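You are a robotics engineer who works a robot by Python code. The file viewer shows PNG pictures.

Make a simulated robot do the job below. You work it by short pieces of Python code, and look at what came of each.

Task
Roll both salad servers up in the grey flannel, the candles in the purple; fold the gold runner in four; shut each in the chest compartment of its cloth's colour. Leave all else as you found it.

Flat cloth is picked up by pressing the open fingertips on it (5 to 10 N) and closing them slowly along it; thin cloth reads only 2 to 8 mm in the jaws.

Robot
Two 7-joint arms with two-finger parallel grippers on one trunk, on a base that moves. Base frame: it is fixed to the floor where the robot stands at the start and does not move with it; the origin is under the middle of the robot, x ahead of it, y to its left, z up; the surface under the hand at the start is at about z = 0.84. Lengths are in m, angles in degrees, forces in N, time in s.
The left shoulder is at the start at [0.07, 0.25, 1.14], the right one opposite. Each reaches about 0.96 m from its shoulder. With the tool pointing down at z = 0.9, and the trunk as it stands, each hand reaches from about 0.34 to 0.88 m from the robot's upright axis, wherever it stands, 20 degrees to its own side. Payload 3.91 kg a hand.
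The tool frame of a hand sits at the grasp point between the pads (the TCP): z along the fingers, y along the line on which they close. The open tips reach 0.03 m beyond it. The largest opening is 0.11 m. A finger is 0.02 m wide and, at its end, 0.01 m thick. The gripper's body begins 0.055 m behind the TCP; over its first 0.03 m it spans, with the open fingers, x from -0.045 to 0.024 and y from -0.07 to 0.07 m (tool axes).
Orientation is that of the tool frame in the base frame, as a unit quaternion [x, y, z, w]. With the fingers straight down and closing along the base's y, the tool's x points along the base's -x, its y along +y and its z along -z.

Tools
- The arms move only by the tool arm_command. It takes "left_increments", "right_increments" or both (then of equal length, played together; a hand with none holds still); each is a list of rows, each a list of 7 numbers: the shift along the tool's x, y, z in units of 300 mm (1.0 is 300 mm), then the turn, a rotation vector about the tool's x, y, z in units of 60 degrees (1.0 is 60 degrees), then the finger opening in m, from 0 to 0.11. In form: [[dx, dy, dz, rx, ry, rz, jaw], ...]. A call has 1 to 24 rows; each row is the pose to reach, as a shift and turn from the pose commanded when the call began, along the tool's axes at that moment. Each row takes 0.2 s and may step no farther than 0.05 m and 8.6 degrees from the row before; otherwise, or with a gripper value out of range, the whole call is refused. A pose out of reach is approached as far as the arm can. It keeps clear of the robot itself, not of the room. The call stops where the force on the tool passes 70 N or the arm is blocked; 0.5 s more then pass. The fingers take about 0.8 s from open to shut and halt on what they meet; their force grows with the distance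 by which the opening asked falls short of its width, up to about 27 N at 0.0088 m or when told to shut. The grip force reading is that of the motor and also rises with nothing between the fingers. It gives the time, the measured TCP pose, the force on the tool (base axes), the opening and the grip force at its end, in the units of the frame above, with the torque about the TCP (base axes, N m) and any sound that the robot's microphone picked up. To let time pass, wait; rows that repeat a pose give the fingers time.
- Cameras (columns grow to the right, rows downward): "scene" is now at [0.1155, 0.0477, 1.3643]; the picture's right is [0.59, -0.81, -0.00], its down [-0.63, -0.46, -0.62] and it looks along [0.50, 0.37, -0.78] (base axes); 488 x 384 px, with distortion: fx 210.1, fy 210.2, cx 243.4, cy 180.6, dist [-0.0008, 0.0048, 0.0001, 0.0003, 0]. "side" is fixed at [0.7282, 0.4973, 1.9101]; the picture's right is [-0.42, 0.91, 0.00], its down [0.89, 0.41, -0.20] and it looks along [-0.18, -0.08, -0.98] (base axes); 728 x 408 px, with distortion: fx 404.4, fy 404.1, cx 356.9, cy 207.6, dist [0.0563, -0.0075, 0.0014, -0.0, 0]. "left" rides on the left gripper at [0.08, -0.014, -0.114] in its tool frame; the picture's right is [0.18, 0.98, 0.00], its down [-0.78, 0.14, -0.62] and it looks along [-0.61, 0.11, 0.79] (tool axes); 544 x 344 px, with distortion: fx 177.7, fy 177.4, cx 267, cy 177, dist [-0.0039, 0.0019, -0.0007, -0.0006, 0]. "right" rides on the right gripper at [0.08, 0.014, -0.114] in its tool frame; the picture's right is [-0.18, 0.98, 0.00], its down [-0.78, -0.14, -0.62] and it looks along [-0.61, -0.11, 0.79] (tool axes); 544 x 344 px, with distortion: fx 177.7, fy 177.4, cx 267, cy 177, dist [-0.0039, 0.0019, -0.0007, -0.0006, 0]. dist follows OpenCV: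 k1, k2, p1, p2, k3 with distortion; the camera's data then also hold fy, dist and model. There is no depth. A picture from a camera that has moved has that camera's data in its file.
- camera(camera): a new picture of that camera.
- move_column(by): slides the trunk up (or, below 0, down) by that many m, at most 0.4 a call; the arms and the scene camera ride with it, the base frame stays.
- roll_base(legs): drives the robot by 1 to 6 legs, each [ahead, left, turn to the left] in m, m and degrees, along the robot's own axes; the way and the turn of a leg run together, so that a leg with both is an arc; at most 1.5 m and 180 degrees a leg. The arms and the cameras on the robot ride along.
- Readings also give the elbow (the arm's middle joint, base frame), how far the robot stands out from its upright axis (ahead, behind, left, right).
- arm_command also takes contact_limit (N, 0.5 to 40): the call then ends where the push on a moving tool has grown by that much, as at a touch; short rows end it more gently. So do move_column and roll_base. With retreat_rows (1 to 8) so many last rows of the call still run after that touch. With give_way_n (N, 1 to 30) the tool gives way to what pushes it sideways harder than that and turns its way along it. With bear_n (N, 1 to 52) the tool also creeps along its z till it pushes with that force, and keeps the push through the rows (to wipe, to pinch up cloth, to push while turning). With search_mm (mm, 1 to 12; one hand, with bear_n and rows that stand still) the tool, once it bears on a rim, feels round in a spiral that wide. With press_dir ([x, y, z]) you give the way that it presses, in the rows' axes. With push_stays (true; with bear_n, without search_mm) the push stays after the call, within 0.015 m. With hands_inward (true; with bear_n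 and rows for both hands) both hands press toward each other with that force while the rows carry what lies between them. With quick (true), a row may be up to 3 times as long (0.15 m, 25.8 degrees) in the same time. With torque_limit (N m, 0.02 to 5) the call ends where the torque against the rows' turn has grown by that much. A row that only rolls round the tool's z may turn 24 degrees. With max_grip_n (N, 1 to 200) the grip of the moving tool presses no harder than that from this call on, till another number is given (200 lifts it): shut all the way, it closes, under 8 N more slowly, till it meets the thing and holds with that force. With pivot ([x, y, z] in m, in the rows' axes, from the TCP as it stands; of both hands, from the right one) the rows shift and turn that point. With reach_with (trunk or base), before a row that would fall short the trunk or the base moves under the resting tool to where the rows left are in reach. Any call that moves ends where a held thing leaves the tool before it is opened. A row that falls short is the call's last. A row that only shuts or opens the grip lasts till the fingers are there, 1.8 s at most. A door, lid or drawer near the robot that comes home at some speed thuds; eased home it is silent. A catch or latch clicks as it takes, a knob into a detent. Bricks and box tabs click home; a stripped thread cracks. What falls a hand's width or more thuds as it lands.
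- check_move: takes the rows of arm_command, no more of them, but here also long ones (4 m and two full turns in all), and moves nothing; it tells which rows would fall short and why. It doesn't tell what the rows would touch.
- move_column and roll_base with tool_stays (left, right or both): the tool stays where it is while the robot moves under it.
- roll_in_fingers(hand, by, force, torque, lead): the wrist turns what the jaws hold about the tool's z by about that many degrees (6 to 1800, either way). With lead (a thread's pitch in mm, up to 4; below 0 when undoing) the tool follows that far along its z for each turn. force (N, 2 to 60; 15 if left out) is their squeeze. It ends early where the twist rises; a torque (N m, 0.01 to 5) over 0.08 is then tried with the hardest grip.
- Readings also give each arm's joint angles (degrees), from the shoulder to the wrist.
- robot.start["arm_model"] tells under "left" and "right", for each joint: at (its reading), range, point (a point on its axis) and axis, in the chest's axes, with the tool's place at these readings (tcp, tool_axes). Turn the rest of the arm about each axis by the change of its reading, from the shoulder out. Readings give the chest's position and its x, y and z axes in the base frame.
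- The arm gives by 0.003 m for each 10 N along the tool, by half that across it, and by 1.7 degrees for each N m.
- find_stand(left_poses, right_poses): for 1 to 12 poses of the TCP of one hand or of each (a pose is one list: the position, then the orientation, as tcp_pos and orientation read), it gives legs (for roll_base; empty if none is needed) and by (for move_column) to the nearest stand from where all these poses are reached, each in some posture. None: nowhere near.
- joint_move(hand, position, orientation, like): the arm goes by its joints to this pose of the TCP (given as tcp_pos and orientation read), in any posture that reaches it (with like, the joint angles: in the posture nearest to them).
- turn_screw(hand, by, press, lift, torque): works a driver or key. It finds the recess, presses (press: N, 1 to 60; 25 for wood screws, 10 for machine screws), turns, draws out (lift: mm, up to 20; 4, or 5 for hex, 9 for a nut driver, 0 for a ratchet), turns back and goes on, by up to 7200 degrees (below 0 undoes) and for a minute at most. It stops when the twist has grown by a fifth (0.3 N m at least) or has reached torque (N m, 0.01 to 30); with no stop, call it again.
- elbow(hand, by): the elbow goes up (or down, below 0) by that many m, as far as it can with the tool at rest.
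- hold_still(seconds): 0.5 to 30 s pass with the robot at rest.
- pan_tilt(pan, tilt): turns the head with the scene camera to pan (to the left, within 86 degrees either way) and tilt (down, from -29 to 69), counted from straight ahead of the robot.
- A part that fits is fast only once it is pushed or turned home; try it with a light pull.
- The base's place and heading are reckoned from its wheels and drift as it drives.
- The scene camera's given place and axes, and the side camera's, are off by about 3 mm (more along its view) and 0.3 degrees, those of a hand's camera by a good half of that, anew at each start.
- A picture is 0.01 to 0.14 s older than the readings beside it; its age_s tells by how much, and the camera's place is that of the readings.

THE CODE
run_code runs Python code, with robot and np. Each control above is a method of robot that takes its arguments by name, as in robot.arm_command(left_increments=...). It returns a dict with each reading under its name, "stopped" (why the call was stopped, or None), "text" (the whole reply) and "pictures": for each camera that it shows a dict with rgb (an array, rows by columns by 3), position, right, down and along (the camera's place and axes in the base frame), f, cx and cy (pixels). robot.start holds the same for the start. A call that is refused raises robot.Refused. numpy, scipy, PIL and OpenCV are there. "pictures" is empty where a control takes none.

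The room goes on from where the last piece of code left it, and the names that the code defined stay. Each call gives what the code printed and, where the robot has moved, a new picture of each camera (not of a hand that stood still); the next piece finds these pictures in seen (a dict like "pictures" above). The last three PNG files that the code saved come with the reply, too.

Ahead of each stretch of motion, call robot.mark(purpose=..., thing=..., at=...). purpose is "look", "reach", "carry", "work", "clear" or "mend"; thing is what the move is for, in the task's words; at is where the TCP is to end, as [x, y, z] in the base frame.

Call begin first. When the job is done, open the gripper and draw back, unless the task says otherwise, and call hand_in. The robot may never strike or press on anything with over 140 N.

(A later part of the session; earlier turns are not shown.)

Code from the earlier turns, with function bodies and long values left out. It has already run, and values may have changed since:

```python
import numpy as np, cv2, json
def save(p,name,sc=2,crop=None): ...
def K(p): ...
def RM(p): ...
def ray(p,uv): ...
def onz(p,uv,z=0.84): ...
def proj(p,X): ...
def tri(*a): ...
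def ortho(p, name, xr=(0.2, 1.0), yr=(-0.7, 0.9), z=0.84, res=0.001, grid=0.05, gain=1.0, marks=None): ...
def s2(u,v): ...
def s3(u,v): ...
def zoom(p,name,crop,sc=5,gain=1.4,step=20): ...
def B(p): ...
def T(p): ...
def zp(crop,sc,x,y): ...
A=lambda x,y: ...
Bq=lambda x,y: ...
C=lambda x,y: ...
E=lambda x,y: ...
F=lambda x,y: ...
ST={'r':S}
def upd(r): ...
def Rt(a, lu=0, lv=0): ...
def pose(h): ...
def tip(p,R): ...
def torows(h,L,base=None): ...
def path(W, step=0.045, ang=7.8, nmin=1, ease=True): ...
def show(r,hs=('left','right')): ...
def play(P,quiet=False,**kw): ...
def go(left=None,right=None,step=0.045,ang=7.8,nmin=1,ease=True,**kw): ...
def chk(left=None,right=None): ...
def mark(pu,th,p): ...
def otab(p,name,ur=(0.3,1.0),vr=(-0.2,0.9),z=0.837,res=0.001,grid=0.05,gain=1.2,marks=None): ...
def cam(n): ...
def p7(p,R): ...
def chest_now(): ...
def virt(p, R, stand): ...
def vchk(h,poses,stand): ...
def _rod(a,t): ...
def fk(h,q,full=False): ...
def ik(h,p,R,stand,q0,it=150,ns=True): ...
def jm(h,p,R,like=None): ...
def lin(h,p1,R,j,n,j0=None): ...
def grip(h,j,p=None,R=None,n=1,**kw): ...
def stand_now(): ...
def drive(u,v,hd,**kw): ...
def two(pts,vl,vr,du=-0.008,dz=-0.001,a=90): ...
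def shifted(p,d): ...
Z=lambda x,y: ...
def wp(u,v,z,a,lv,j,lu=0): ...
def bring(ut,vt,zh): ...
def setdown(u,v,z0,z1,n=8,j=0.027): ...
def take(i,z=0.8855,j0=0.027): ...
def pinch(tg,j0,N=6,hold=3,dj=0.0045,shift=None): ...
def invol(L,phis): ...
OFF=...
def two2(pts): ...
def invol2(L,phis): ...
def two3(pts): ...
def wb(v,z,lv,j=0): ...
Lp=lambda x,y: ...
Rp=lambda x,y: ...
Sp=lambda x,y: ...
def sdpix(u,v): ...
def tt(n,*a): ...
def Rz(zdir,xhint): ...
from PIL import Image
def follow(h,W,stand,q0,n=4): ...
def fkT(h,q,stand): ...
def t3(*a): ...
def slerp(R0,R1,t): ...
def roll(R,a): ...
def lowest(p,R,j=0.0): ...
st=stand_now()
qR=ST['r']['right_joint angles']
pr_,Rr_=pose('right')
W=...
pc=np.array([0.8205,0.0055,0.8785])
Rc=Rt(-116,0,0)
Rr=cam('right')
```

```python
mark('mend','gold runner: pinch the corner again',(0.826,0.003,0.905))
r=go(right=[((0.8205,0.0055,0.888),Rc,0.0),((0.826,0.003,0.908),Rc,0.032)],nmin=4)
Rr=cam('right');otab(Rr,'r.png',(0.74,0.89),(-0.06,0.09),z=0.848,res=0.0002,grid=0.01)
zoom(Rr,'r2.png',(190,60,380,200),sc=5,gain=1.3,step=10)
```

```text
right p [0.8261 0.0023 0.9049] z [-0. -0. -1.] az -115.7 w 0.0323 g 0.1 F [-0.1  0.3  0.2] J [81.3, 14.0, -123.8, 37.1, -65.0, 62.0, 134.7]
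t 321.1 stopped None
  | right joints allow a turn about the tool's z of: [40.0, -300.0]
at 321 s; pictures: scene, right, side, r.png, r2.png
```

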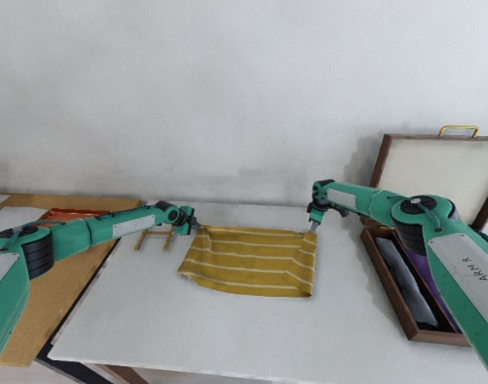

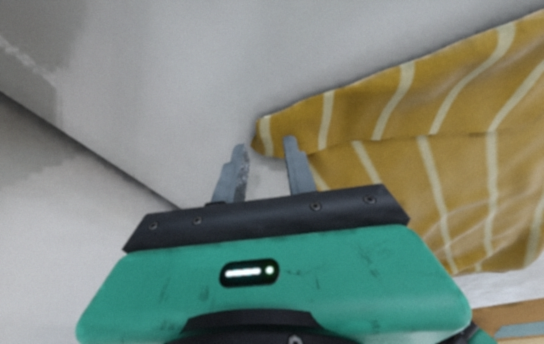

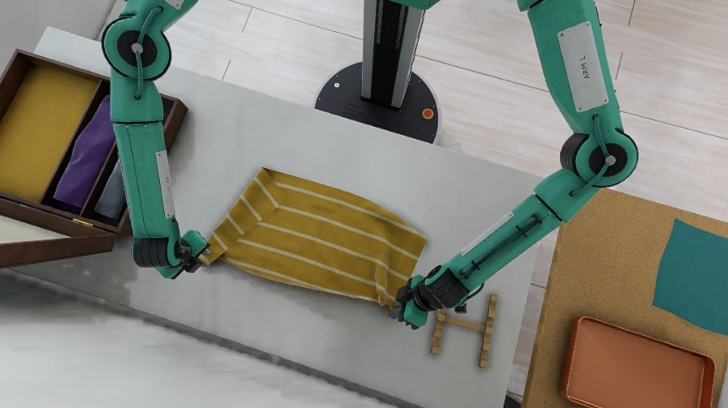

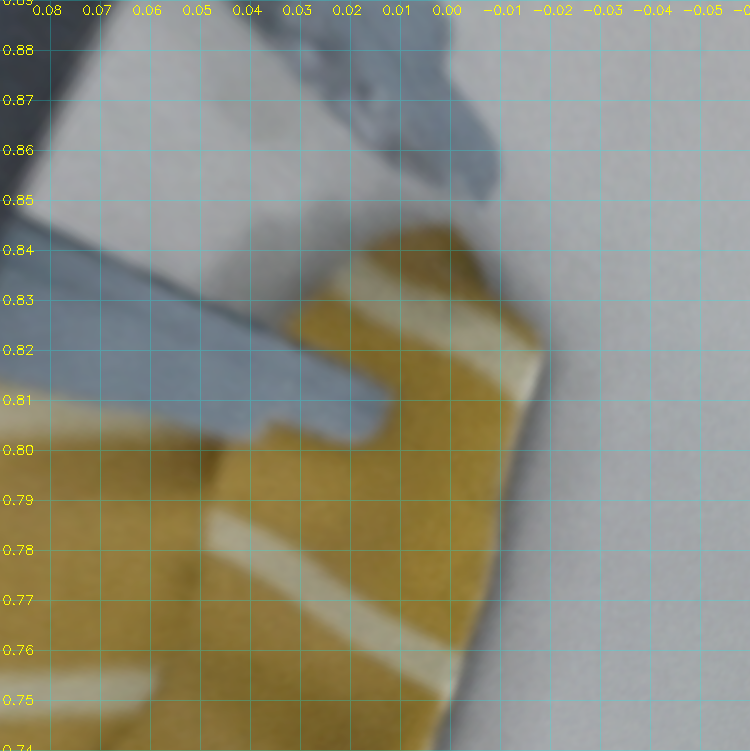

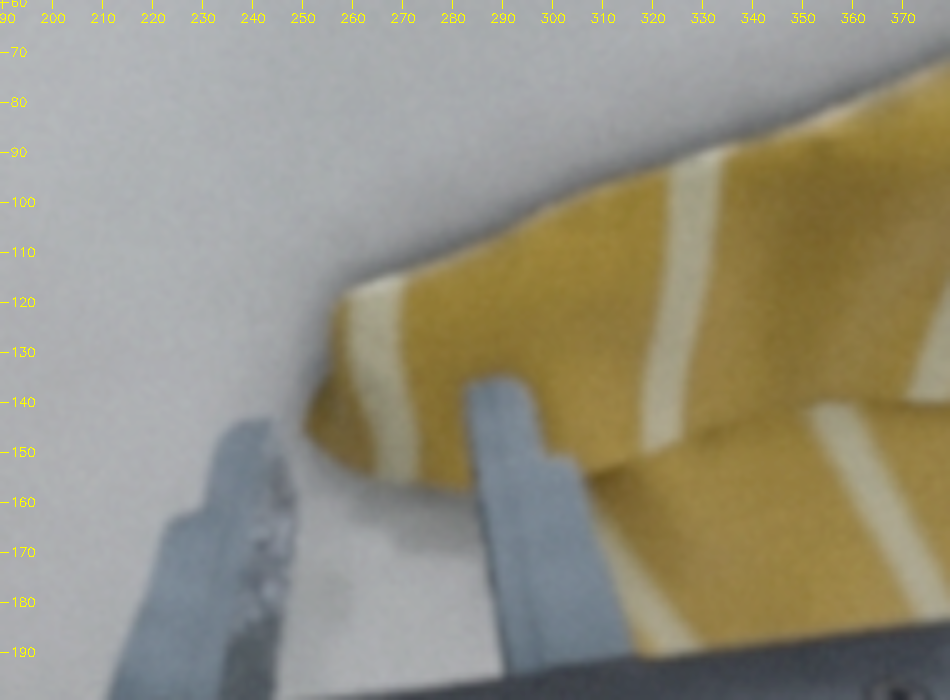

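```python
Rc=Rt(-116,5.4,-2.6)
tp=np.array([0.8345,0.0055,0.8495]);pc=tip(tp,Rc)
r=robot.check_move(right_increments=torows('right',[(pc,Rc,0.028),(pc-[0,0,0.008],Rc,0.028)]));print(r['text'])
if 'every row' in r['text']:
    r=go(right=[(pc,Rc,0.028)],nmin=3)
    Ra=cam('right')
    r=pinch({'right':(pc,Rc)},0.028,N=6,hold=2)
    Rr=cam('right');zoom(Ra,'r1.png',(190,60,380,200),sc=5,gain=1.3,step=10);zoom(Rr,'r2.png',(190,60,380,200),sc=5,gain=1.3,step=10)
```

```text
right hand would fall short: row 1, 2 (row 1: the arm is stretched; short by 0.009 m and 2.0 degrees; the last pose is in reach with the trunk moved by -0.05 m; with reach_with the robot looks for a place from which the rows are in reach)
at 321 s; pictures: scene, side
```

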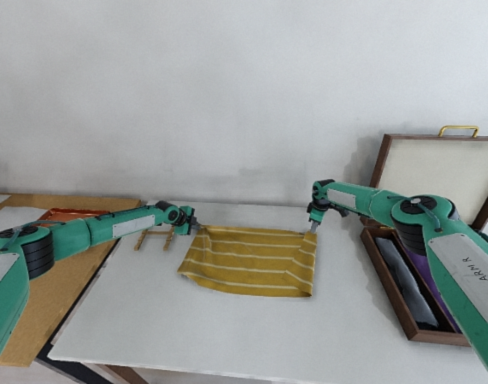

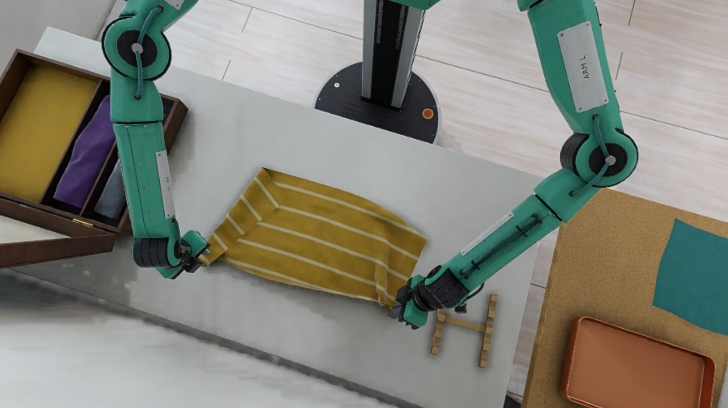

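```python
r=upd(robot.move_column(by=-0.10,tool_stays='both'));show(r,('left','right'));print(np.round(stand_now(),3))
r=robot.check_move(right_increments=torows('right',[(pc,Rc,0.028),(pc-[0,0,0.008],Rc,0.028)]));print(r['text'])
if 'every row' in r['text']:
    r=go(right=[(pc,Rc,0.028)],nmin=3)
    Ra=cam('right')
    zoom(Ra,'r1.png',(190,60,380,200),sc=5,gain=1.3,step=10)
```

```text
left p [0.794  0.5156 0.8875] z [ 0.44 -0.35 -0.83] az 80.3 w 0.0019 g 26.8 F [ 0.1 -0.3  0.1] J [73.9, 46.0, -92.4, 78.7, 84.5, -40.1, -62.3]
right p [0.8254 0.0023 0.9057] z [-0. -0. -1.] az -115.7 w 0.0323 g 0.0 F [0.1 0.2 0.1] J [92.3, 18.8, -124.5, 49.1, -64.8, 66.5, 139.8]
t 323.6 stopped None
[ 0.048  0.25  -0.4    0.094]
every row is in reach
right p [0.8382 0.0048 0.8792] z [-0.1   0.04 -0.99] az -116.0 w 0.0285 g 0.0 F [ 0.1 -0.   0.4] J [85.2, 12.3, -121.1, 30.9, -59.9, 74.5, 129.6]
t 324.7 stopped None
  | right joints allow a turn about the tool's z of: [40.0, -300.0]
at 325 s; pictures: scene, right, side, r1.png
```

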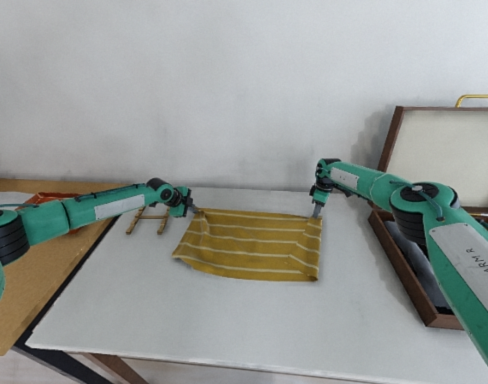

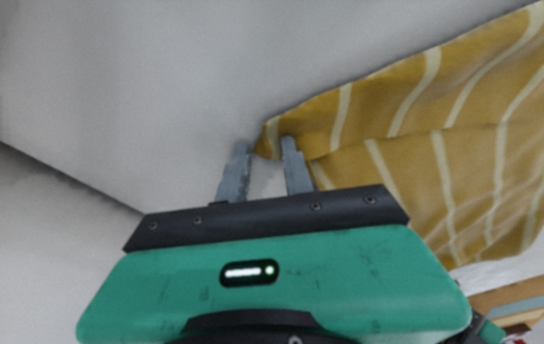

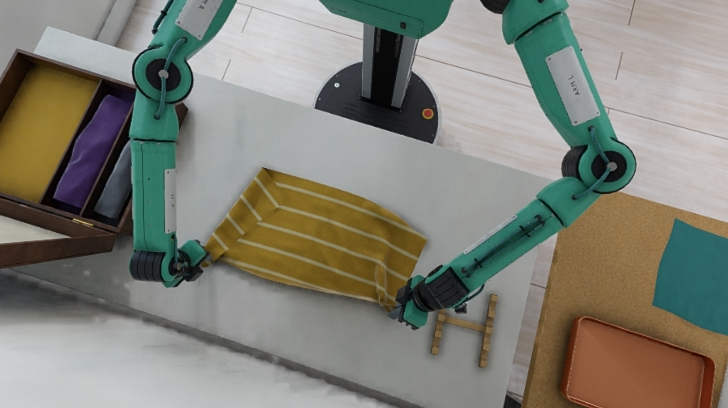

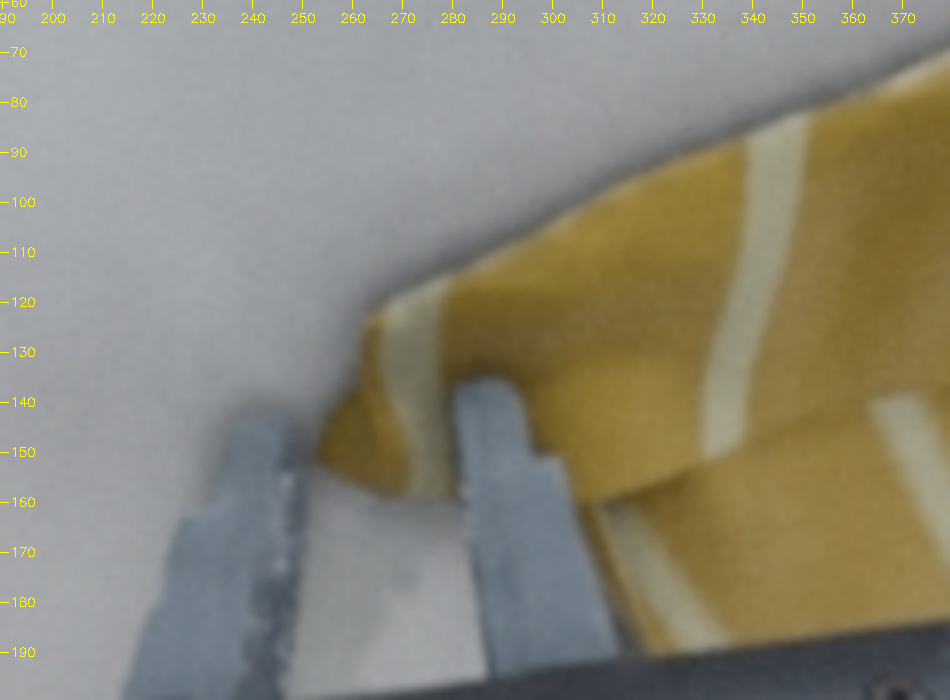

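```python
r=pinch({'right':(pc+[-0.002,0.001,-0.002],Rc)},0.028,N=6,hold=2)
print(ST['r']['right_moment'])
Rr=cam('right');zoom(Rr,'r2.png',(190,60,380,200),sc=5,gain=1.3,step=10)
```

```text
right p [0.835  0.0056 0.875 ] z [-0.09  0.04 -0.99] az -116.2 w 0.0084 g 9.5 F [1.8 0.6 6. ] J [85.4, 13.2, -121.4, 33.1, -60.4, 73.1, 130.9]
t 331.8 stopped None
  | right joints allow a turn about the tool's z of: [40.0, -300.0]
[-0.02, 0.1, 0.03]
at 332 s; pictures: scene, right, side, r2.png
```

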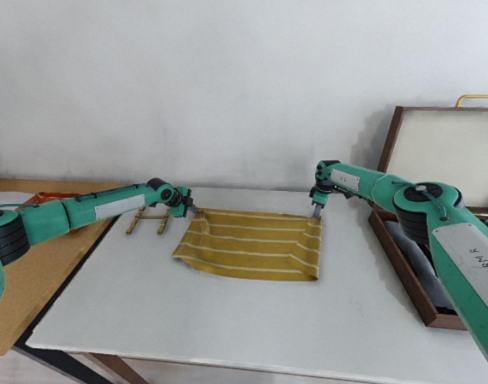

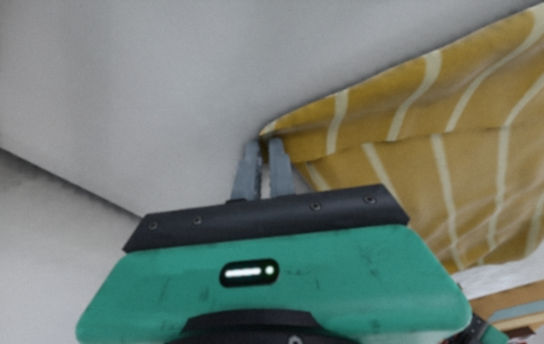

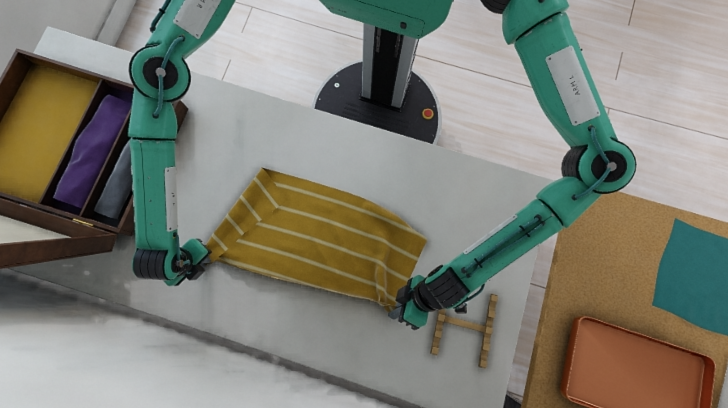

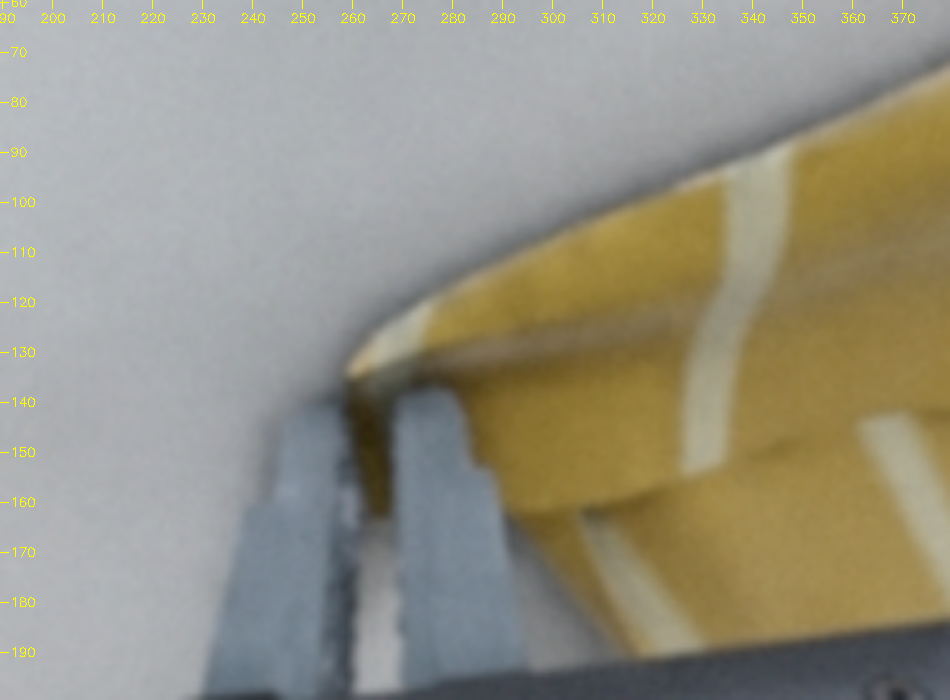

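```python
p_,R_=pose('right')
r=go(right=[(p_+[-0.003,0,0.012],R_,0.0),(p_+[-0.012,0.002,0.04],Rt(-105,0,0),0.0)],nmin=5)
Rr=cam('right');zoom(Rr,'r2.png',(190,40,400,200),sc=5,gain=1.3,step=10)
```

```text
right p [0.8217 0.0066 0.9126] z [-0.01  0.   -1.  ] az -105.0 w 0.0023 g 27.1 F [0.  0.3 0.1] J [92.7, 19.5, -123.2, 50.9, -66.2, 67.3, 130.5]
t 333.3 stopped None
  | right joints allow a turn about the tool's z of: [50.0, -300.0]
at 333 s; pictures: scene, right, side, r2.png
```

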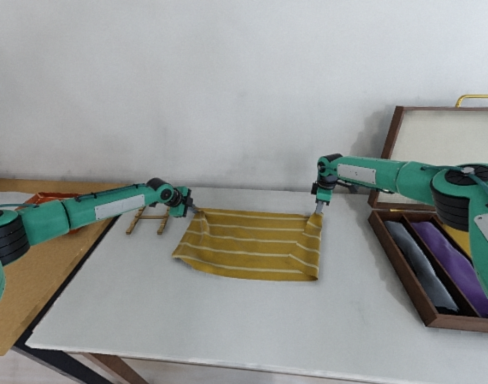

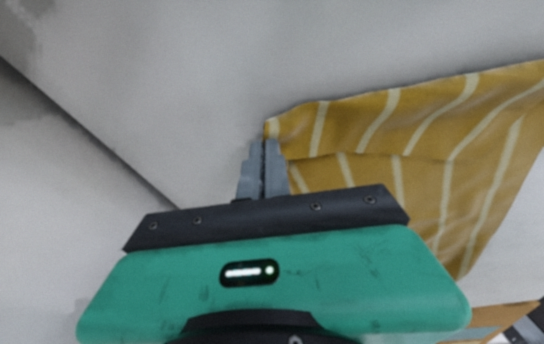

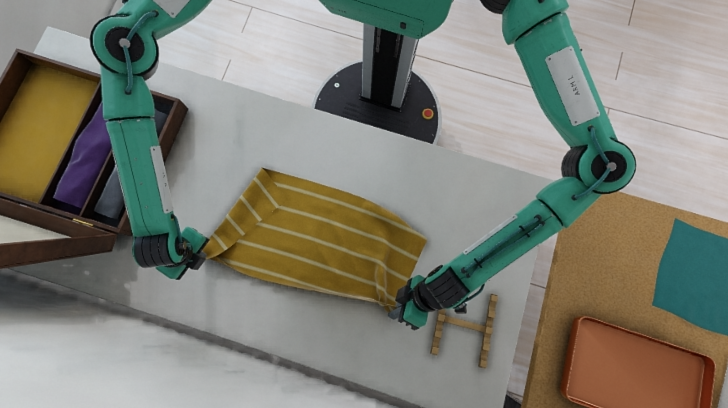

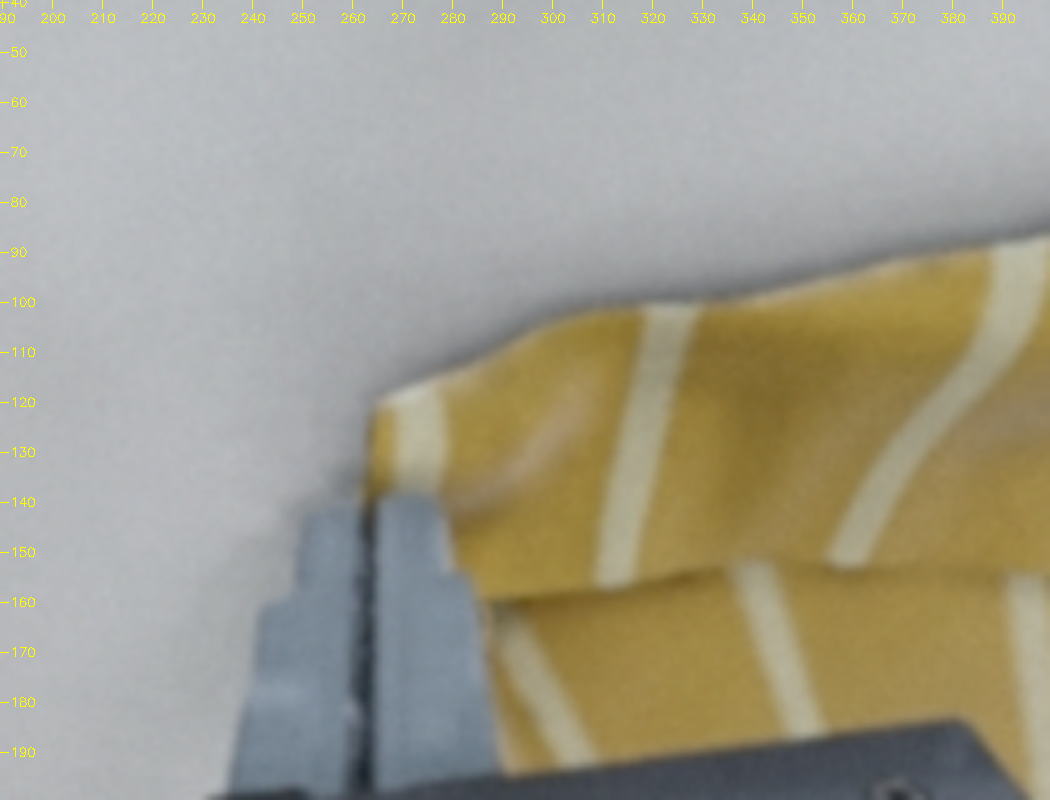

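```python
gR=np.array([0.0,0,0.028]);gL=np.array([-0.008,0,0.02])
st=stand_now();qL=ST['r']['left_joint angles'];qR=ST['r']['right_joint angles']
pl_,Rl_=pose('left');pr_,Rr_=pose('right');print(pl_+Rl_@gL,pr_+Rr_@gR)
WL=[];WR=[]
for u,z,a,lu,lvL,lvR,vl,vr in [(0.785,0.93,-55,-5,14,0,0.502,0.008),(0.73,1.00,5,-10,6,0,0.502,0.006),(0.66,1.09,55,-15,-2,-4,0.503,0.0),(0.58,1.19,90,-20,-10,-8,0.505,-0.015)]:
    RL=Rt(90,-22,lvL);RR=Rt(a,lu,lvR)
    WL.append((np.array([u,vl,z])-RL@gL,RL,0.0));WR.append((np.array([u+0.004,vr,z])-RR@gR,RR,0.0))
follow('left',[(pl_,Rl_)]+[w[:2] for w in WL],st,qL);follow('right',[(pr_,Rr_)]+[w[:2] for w in WR],st,qR)
r=robot.check_move(left_increments=torows('left',WL),right_increments=torows('right',WR));print(r['text'])
if 'every row' in r['text']:
    mark('work','gold runner: lift it by both corners to hang flat',WL[-1][0])
    r=go(left=WL,right=WR,step=0.03,ang=8.2)
    S=cam('scene');Image.fromarray(S['rgb']).resize((976,768),Image.LANCZOS).save('s.png')
```

```text
[0.80155447 0.50105924 0.87286654] [0.82157462 0.00663579 0.88460045]
   [0.78 0.51 0.95] [ 71.  45. -78.  82.  76. -61. -56.] 0.0 54 [0.4  0.76 1.14]
   [0.72 0.51 1.02] [ 78.  50. -79.  97.  70. -73. -43.] 0.0 42 [0.39 0.79 1.18]
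   [0.65 0.51 1.11] [ 96.  54. -90. 111.  76. -83. -31.] 0.0 32 [0.37 0.81 1.26]
   [0.57 0.51 1.21] [ 122.   54. -103.  121.   88.  -92.  -23.] 0.0 23 [0.33 0.81 1.36]
   [0.79 0.01 0.96] [ 85.  31. -95.  67. -94.  77.  92.] 0.0 38 [ 0.46 -0.19  1.2 ]
   [0.73 0.01 1.03] [ 92.  40. -96.  88. -96.  79.  43.] 0.0 36 [ 0.43 -0.25  1.24]
   [ 0.66 -0.    1.12] [101.  51. -94. 105. -92.  80.  -1.] 0.0 35 [ 0.37 -0.3   1.28]
   [ 0.57 -0.02  1.22] [113.  61. -91. 118. -84.  84. -33.] 0.0 26 [ 0.31 -0.34  1.32]
right hand would fall short: row 4 (row 4: joint 3, 7 at its end (1 is at the shoulder); short by 0.052 m and 130.0 degrees; another posture of the arm reaches the last pose; with reach_with the robot looks for a place from which the rows are in reach)
at 333 s; pictures: scene, side
```

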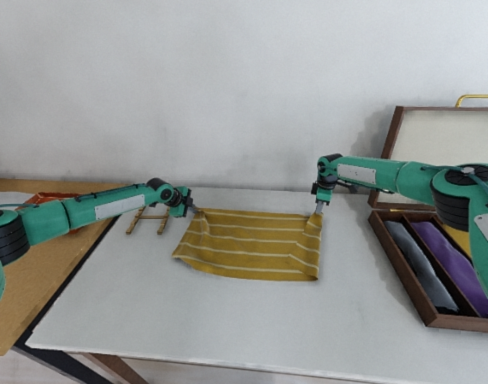

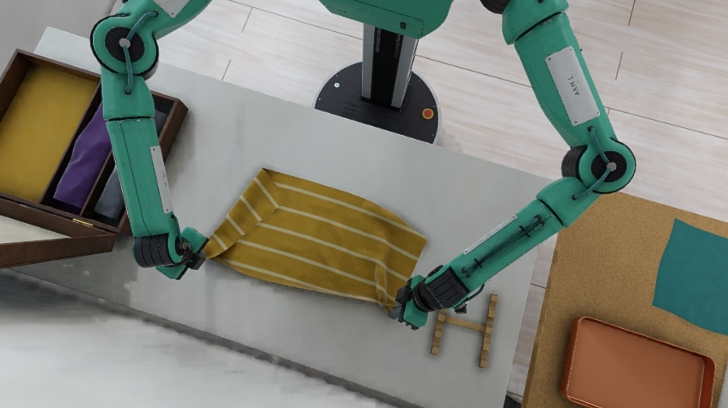

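```python
PP=path({'left':WL,'right':WR},0.03,8.2);print(len(PP['left']))
assert len(PP['left'])>24
mark('work','gold runner: lift it by both corners to hang flat',WL[-1][0])
r=play(PP)
S=cam('scene');Image.fromarray(S['rgb']).resize((976,768),Image.LANCZOS).save('s.png')
```

```text
26
left p [0.5712 0.5096 1.2094] z [ 0.37  0.17 -0.91] az 93.7 w 0.0019 g 26.7 F [ 0.1 -0.2 -0.1] J [111.2, 55.4, -89.5, 122.4, 85.7, -99.4, -23.0]
right p [ 0.5732 -0.0186  1.2152] z [ 0.34  0.13 -0.93] az 92.7 w 0.0015 g 26.7 F [-0.2  0.9 -0.6] J [128.6, 60.0, -109.6, 120.1, -79.8, 75.6, -32.9]
t 340.7 stopped None
  | left joints allow a turn about the tool's z of: [150.0, -190.0]
  | right joints allow a turn about the tool's z of: [210.0, -140.0]
at 341 s; pictures: scene, right, left, side, s.png
```

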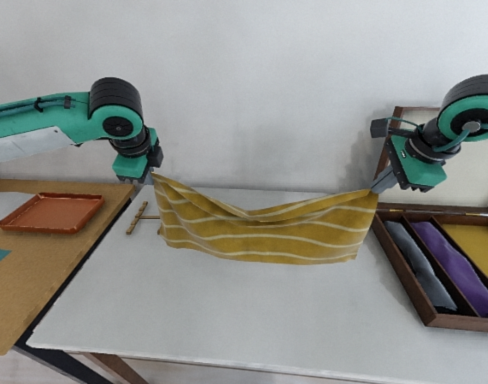

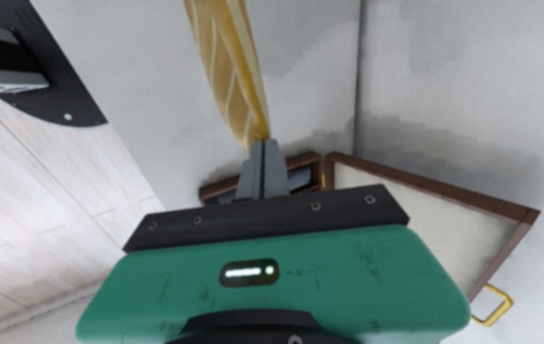

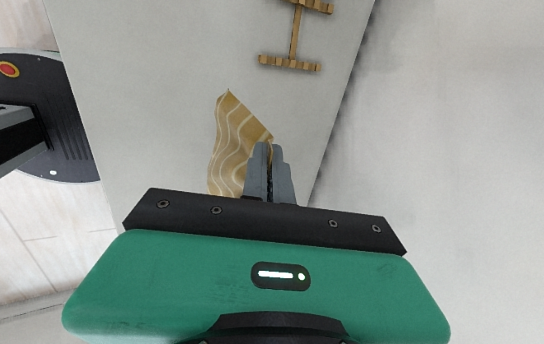

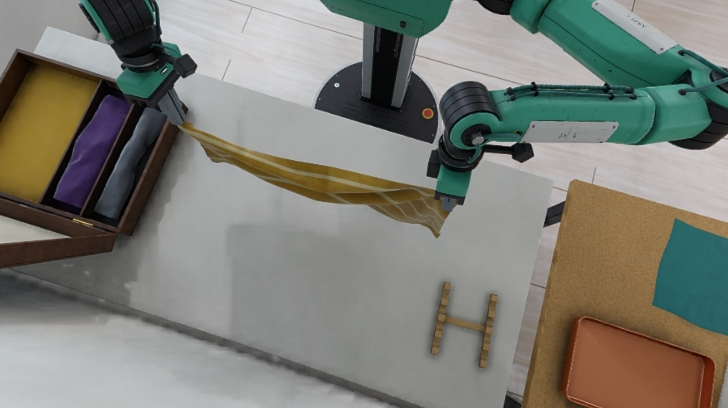

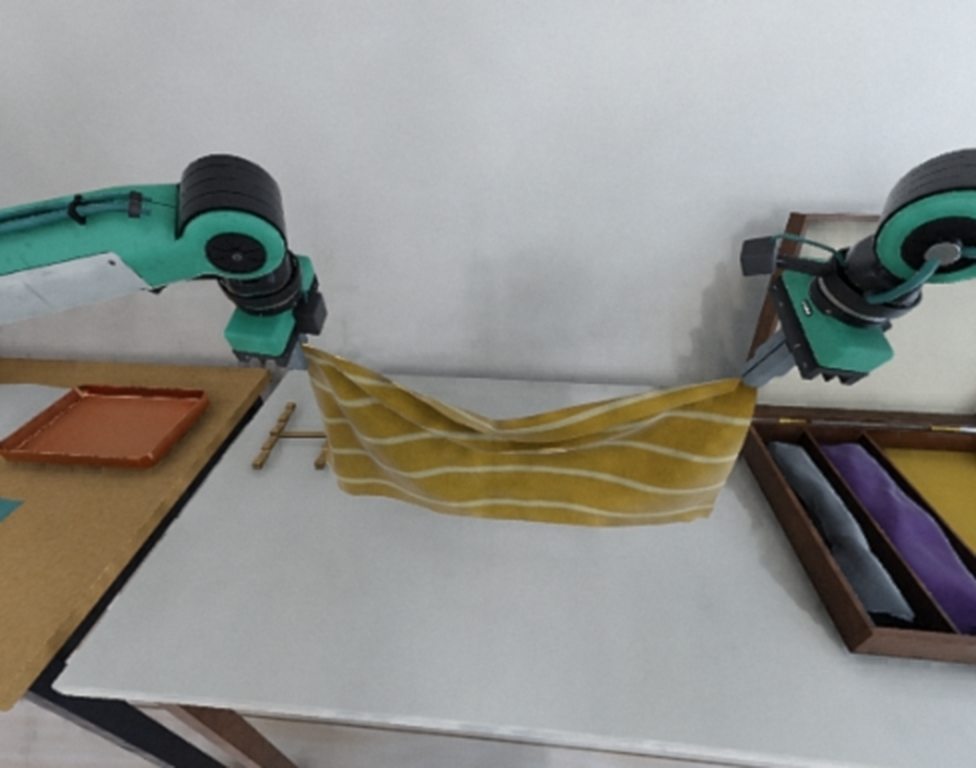

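```python
S=cam('scene');D=shifted(cam('side'),OFF)
zoom(S,'s.png',(140,160,390,280),sc=5,gain=1.4,step=10)
zoom(D,'d.png',(170,105,470,250),sc=4,gain=1.4,step=20)
pl_,Rl_=pose('left');pr_,Rr_=pose('right');a_=pl_+Rl_@gL;b_=pr_+Rr_@gR;print(a_,b_,proj(S,B(a_)),proj(S,B(b_)),proj(D,B(a_)),proj(D,B(b_)))
```

```text
[0.57897166 0.50515321 1.18982209] [ 0.58285579 -0.01482696  1.18918668] [[150.68168984 177.94507903]] [[376.00655868 188.05143797]] [[446.9001038  199.85537274]] [[181.99835997 118.83836328]]
at 344 s; pictures: s.png, d.png
```

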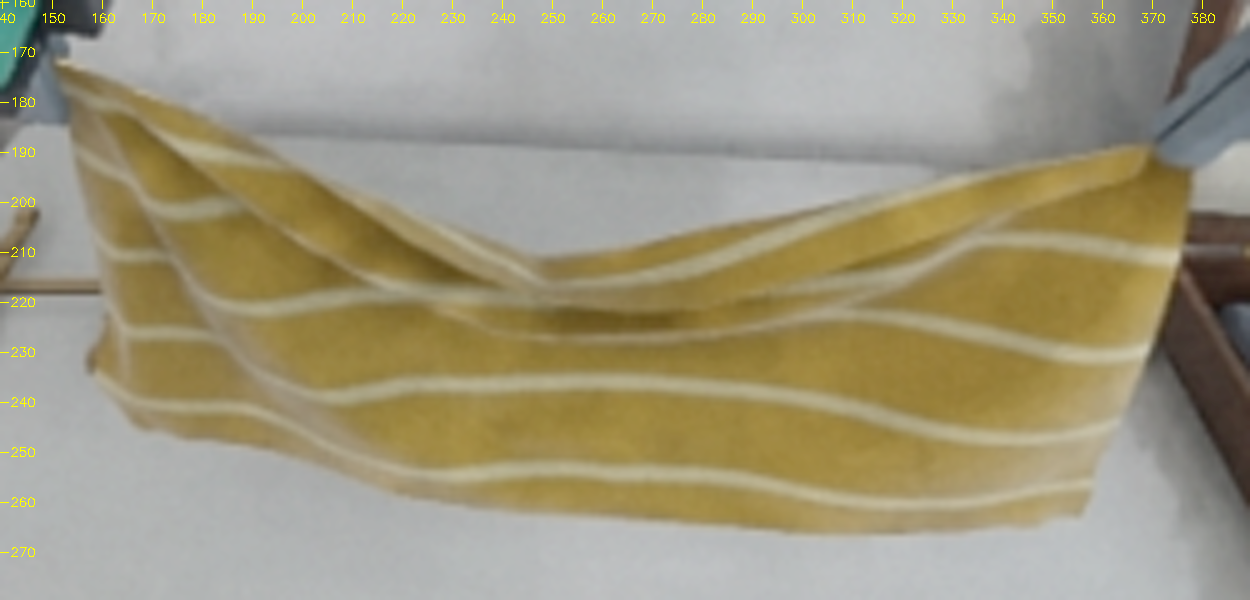

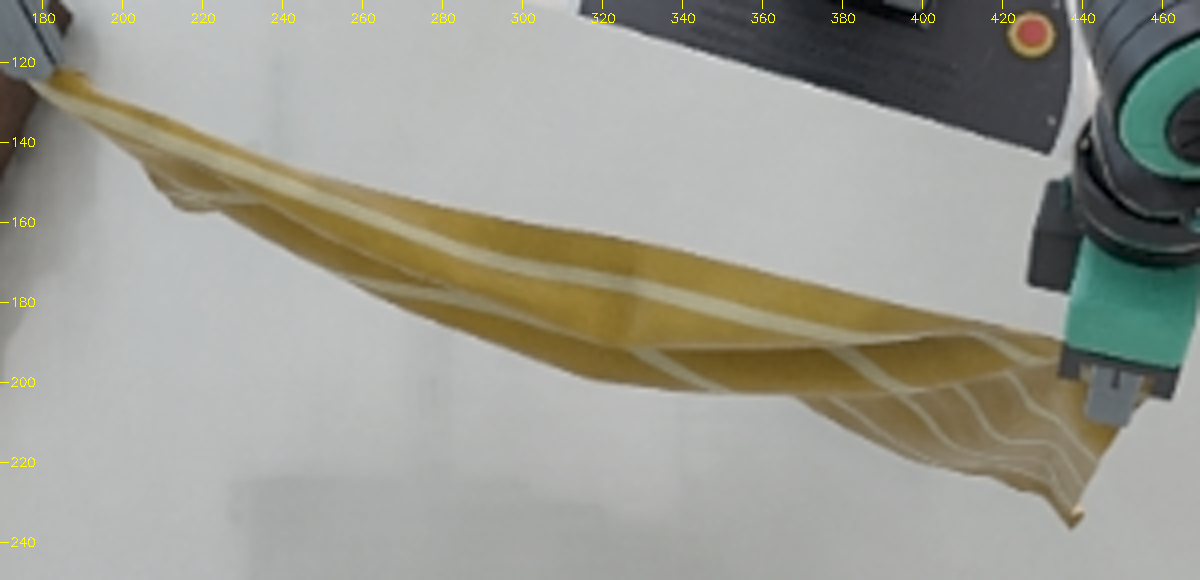

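```python
def match(p1,pts1,p2,pts2):
    e2=np.array(pts2,float);dense=np.concatenate([np.linspace(e2[i],e2[i+1],40) for i in range(len(e2)-1)]);out=[]
    for s in pts1:
        best=min((t3((p1,s),(p2,tuple(d))) for d in dense),key=lambda x:x[1][0]);out.append(best[0]);print(s,best)
    return np.array(out)
print(t3((S,(248,216.5)),(D,(327,177))))
print(t3((S,(248,220)),(D,(327,164.5))))
print('C3',t3((S,(356,262)),(D,(216,157))),'C1',t3((S,(157,232)),(D,(438,235))))
for X in (t3((S,(248,216.5)),(D,(327,177)))[0],t3((S,(248,220)),(D,(327,164.5)))[0]):
    print(np.linalg.norm(X-a_)+np.linalg.norm(X-b_))
```

```text
(array([0.5784, 0.2678, 1.0803]), [0.0031, 0.0031])
(array([0.5552, 0.2637, 1.0929]), [0.0059, 0.0059])
C3 (array([ 0.5762, -0.0507,  0.9169]), [0.0017, 0.0017]) C1 (array([0.6008, 0.5473, 0.966 ]), [0.007, 0.007])
0.5643133198766483
0.5572588640967395
at 344 s; pictures: none, as the robot has not moved
```

```python
st=stand_now();qL=ST['r']['left_joint angles'];qR=ST['r']['right_joint angles']
def both(u,z,vl,vr,lu,lvL,lvR,j=0.0,du=0.0,aL=90,aR=90):
    RL=Rt(aL,lu,lvL);RR=Rt(aR,lu,lvR)
    return (np.array([u,vl,z])-RL@gL,RL,j),(np.array([u+du,vr,z])-RR@gR,RR,j)
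W=[both(0.48,1.175,0.521,-0.032,-12,-8,-5)]
follow('left',[(pl_,Rl_)]+[w[0][:2] for w in W],st,qL);follow('right',[(pr_,Rr_)]+[w[1][:2] for w in W],st,qR)
r=robot.check_move(left_increments=torows('left',[w[0] for w in W]),right_increments=torows('right',[w[1] for w in W]));print(r['text'])
if 'every row' in r['text']:
    mark('work','gold runner: draw the edge taut',W[-1][0][0])
    r=go(left=[w[0] for w in W],right=[w[1] for w in W],step=0.015)
    S=cam('scene');Image.fromarray(S['rgb']).resize((976,768),Image.LANCZOS).save('s.png')
```

```text
[0.48 0.53 1.2 ] [ 126.   62. -104.  132.  101.  -96.  -21.] 0.0 12 [0.29 0.84 1.35]
   [ 0.47 -0.03  1.2 ] [119.  68. -94. 130. -75.  90. -28.] 0.0 14 [ 0.26 -0.37  1.31]
every row is in reach
left p [0.4764 0.5265 1.1952] z [ 0.21  0.14 -0.97] az 91.6 w 0.0019 g 26.6 F [ 0.1 -0.1  0.2] J [112.7, 63.1, -87.6, 132.9, 98.7, -103.0, -19.8]
right p [ 0.4743 -0.034   1.2013] z [ 0.21  0.09 -0.97] az 91.3 w 0.0015 g 27.1 F [-0.3  0.8 -0.5] J [132.7, 67.5, -109.1, 131.7, -72.8, 84.6, -28.5]
t 346.4 stopped None
  | left joints allow a turn about the tool's z of: [150.0, -190.0]
  | right joints allow a turn about the tool's z of: [200.0, -140.0]
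at 347 s; pictures: scene, right, left, side, s.png
```

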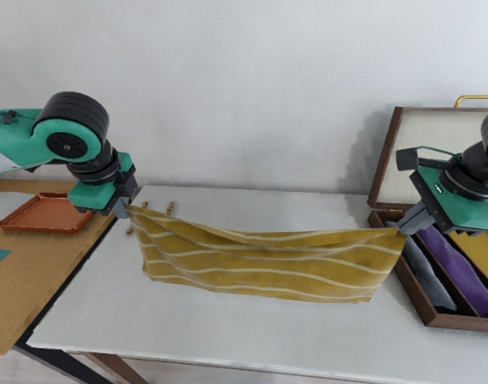

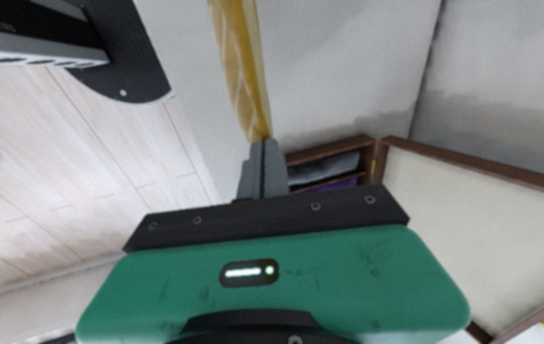

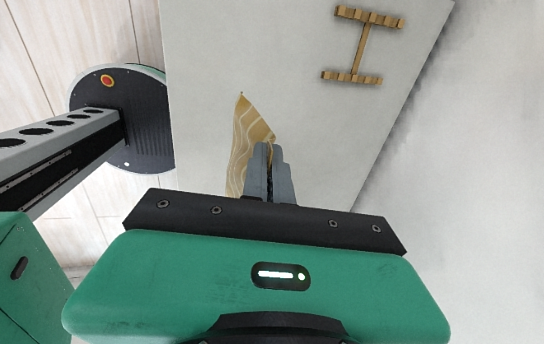

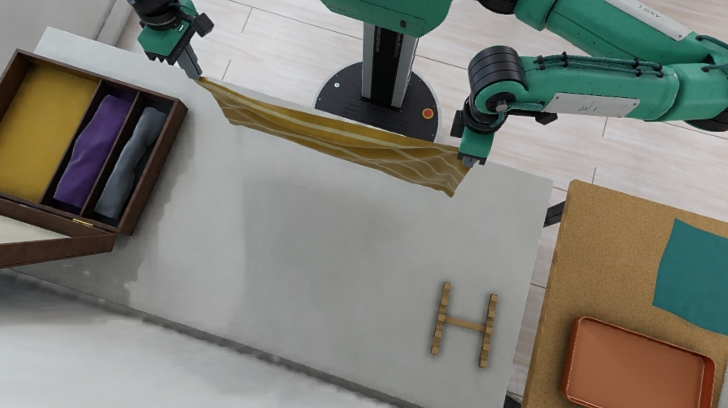

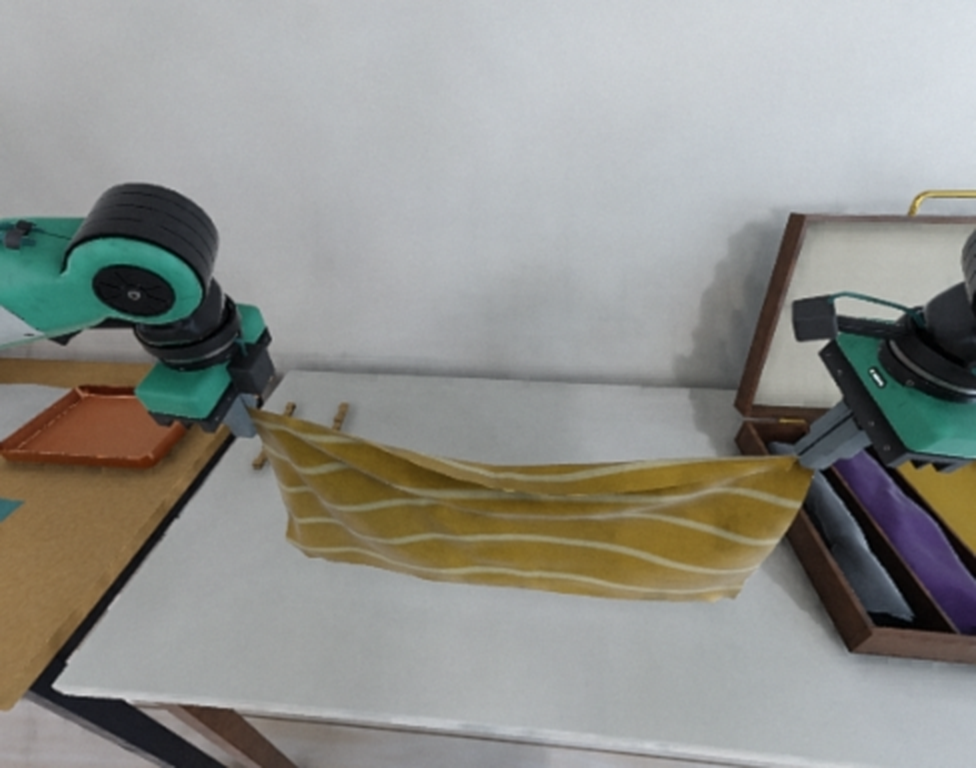

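```python
S=cam('scene');D=shifted(cam('side'),OFF)
pl_,Rl_=pose('left');pr_,Rr_=pose('right');a_=pl_+Rl_@gL;b_=pr_+Rr_@gR;print(a_,b_)
zoom(S,'s0.png',(115,190,415,310),sc=4,gain=1.4,step=20)
zoom(D,'d0.png',(190,65,490,205),sc=4,gain=1.4,step=20)
W=[both(0.48,1.165,0.527,-0.041,-12,-6,-5)]
r=go(left=[w[0] for w in W],right=[w[1] for w in W],step=0.004)
S=cam('scene');Image.fromarray(S['rgb']).resize((976,768),Image.LANCZOS).save('s.png')
```

```text
[0.48078405 0.52141295 1.17472172] [ 0.48015489 -0.03131927  1.17404677]
left p [0.4753 0.5327 1.1843] z [ 0.21  0.11 -0.97] az 91.6 w 0.0019 g 27.0 F [ 0.1 -0.5  0.2] J [111.2, 65.6, -87.5, 133.7, 97.7, -100.9, -21.0]
right p [ 0.4748 -0.0441  1.1922] z [ 0.2   0.09 -0.98] az 90.8 w 0.0015 g 26.2 F [ 0.1  1.1 -0.3] J [131.9, 69.0, -109.8, 131.8, -74.1, 85.1, -29.3]
t 349.7 stopped None
  | left joints allow a turn about the tool's z of: [150.0, -190.0]
  | right joints allow a turn about the tool's z of: [200.0, -140.0]
at 350 s; pictures: scene, right, left, side, s0.png, d0.png, s.png
```

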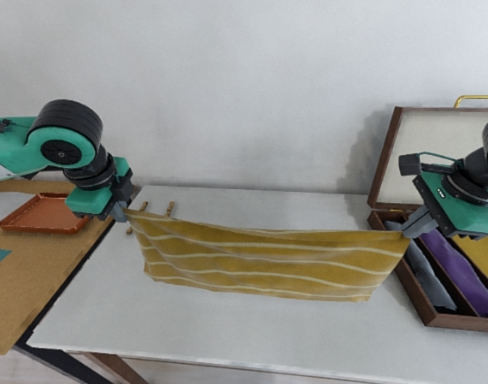

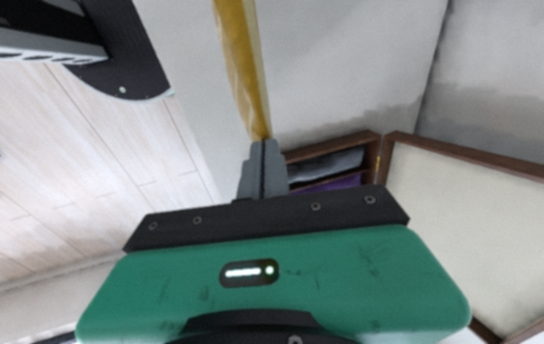

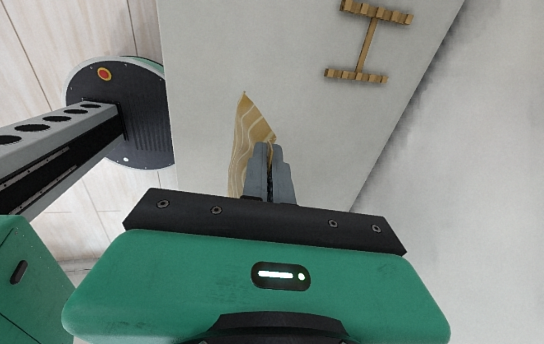

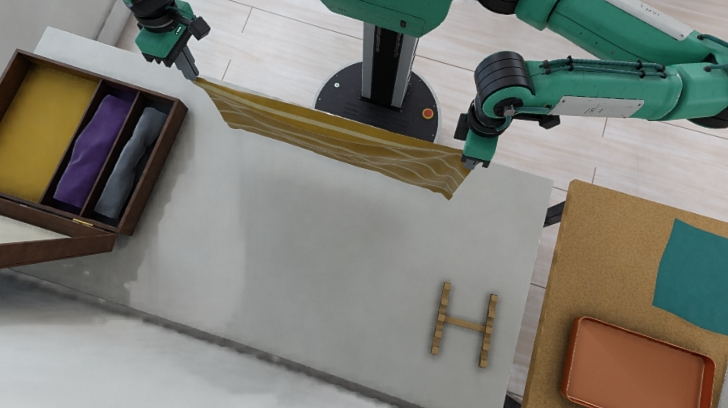

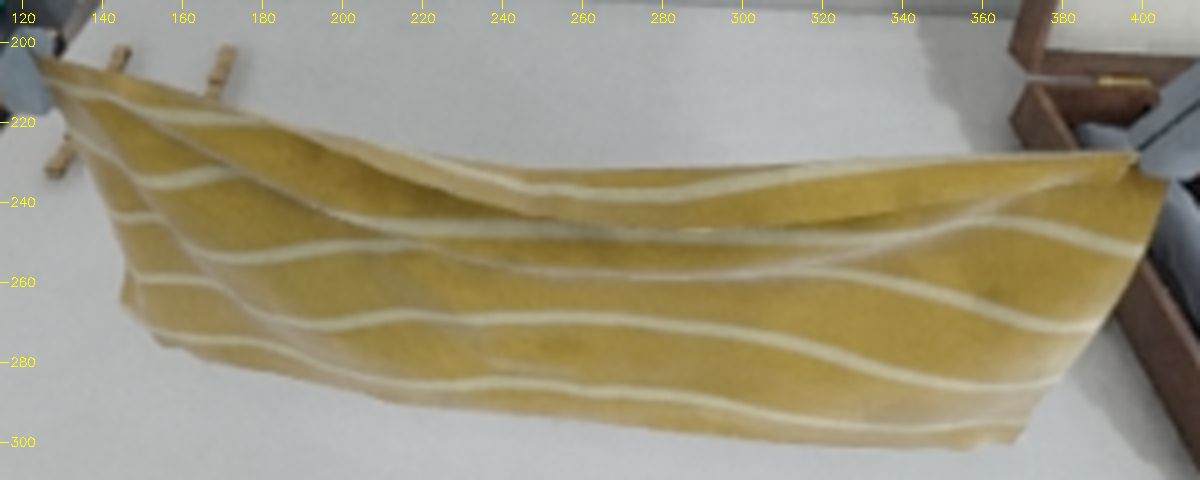

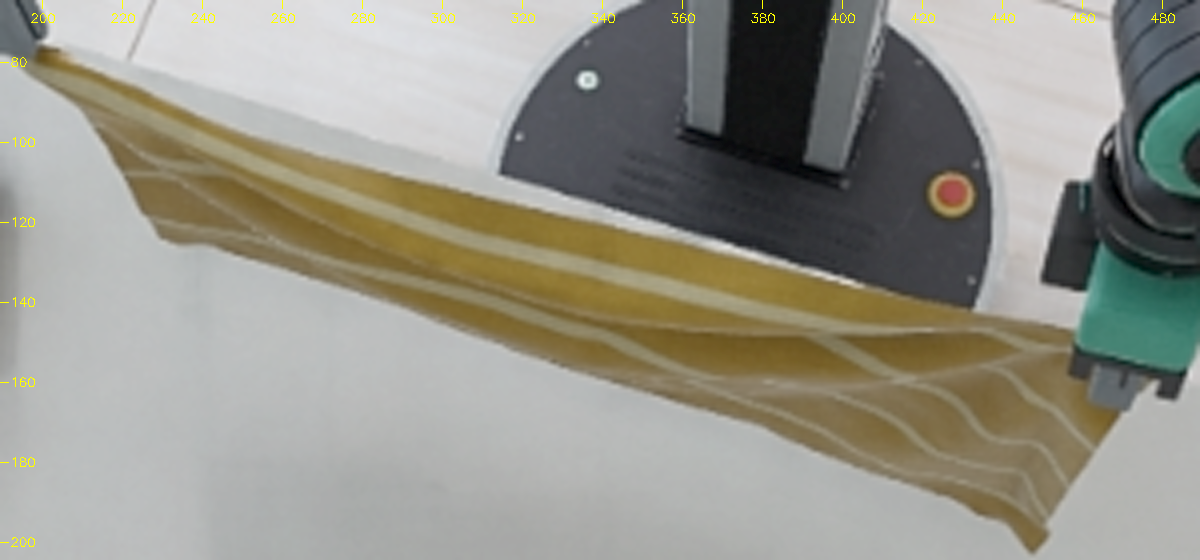

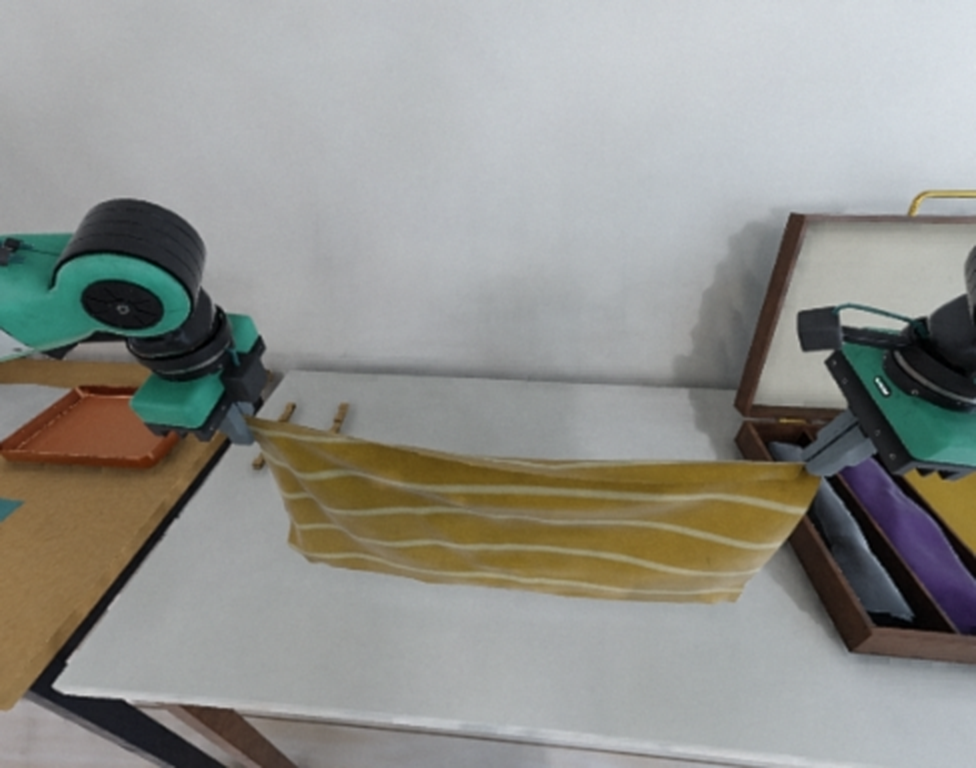

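```python
W=[both(0.525,1.115,0.529,-0.043,-15,-6,-5),both(0.62,1.02,0.530,-0.044,-18,-6,-5),both(0.73,0.94,0.530,-0.044,-20,-6,-5),both(0.825,0.90,0.530,-0.044,-20,-6,-5)]
r=robot.check_move(left_increments=torows('left',[w[0] for w in W]),right_increments=torows('right',[w[1] for w in W]));print(r['text'])
if 'every row' in r['text']:
    mark('work','gold runner: lay it out flat on the table',W[-1][0][0])
    r=go(left=[w[0] for w in W],right=[w[1] for w in W],step=0.03)
    S=cam('scene');Image.fromarray(S['rgb']).resize((976,768),Image.LANCZOS).save('s.png')
    D=shifted(cam('side'),OFF);otab(D,'d.png',(0.35,0.95),(-0.2,0.7),z=0.843)
```

```text
every row is in reach
left p [0.8181 0.5327 0.9203] z [ 0.34  0.1  -0.94] az 92.1 w 0.0019 g 27.1 F [-0.1 -0.3  0.1] J [83.2, 36.7, -99.1, 72.9, 70.3, -64.1, -45.4]
right p [ 0.8163 -0.0464  0.928 ] z [ 0.34  0.09 -0.93] az 91.9 w 0.0015 g 27.1 F [-0.7  1.4 -0.8] J [93.3, 36.9, -116.1, 72.8, -88.8, 48.1, -53.3]
t 353.7 stopped None
  | left joints allow a turn about the tool's z of: [130.0, -280.0]
  | right joints allow a turn about the tool's z of: [230.0, -110.0]
at 354 s; pictures: scene, right, left, side, s.png, d.png
```

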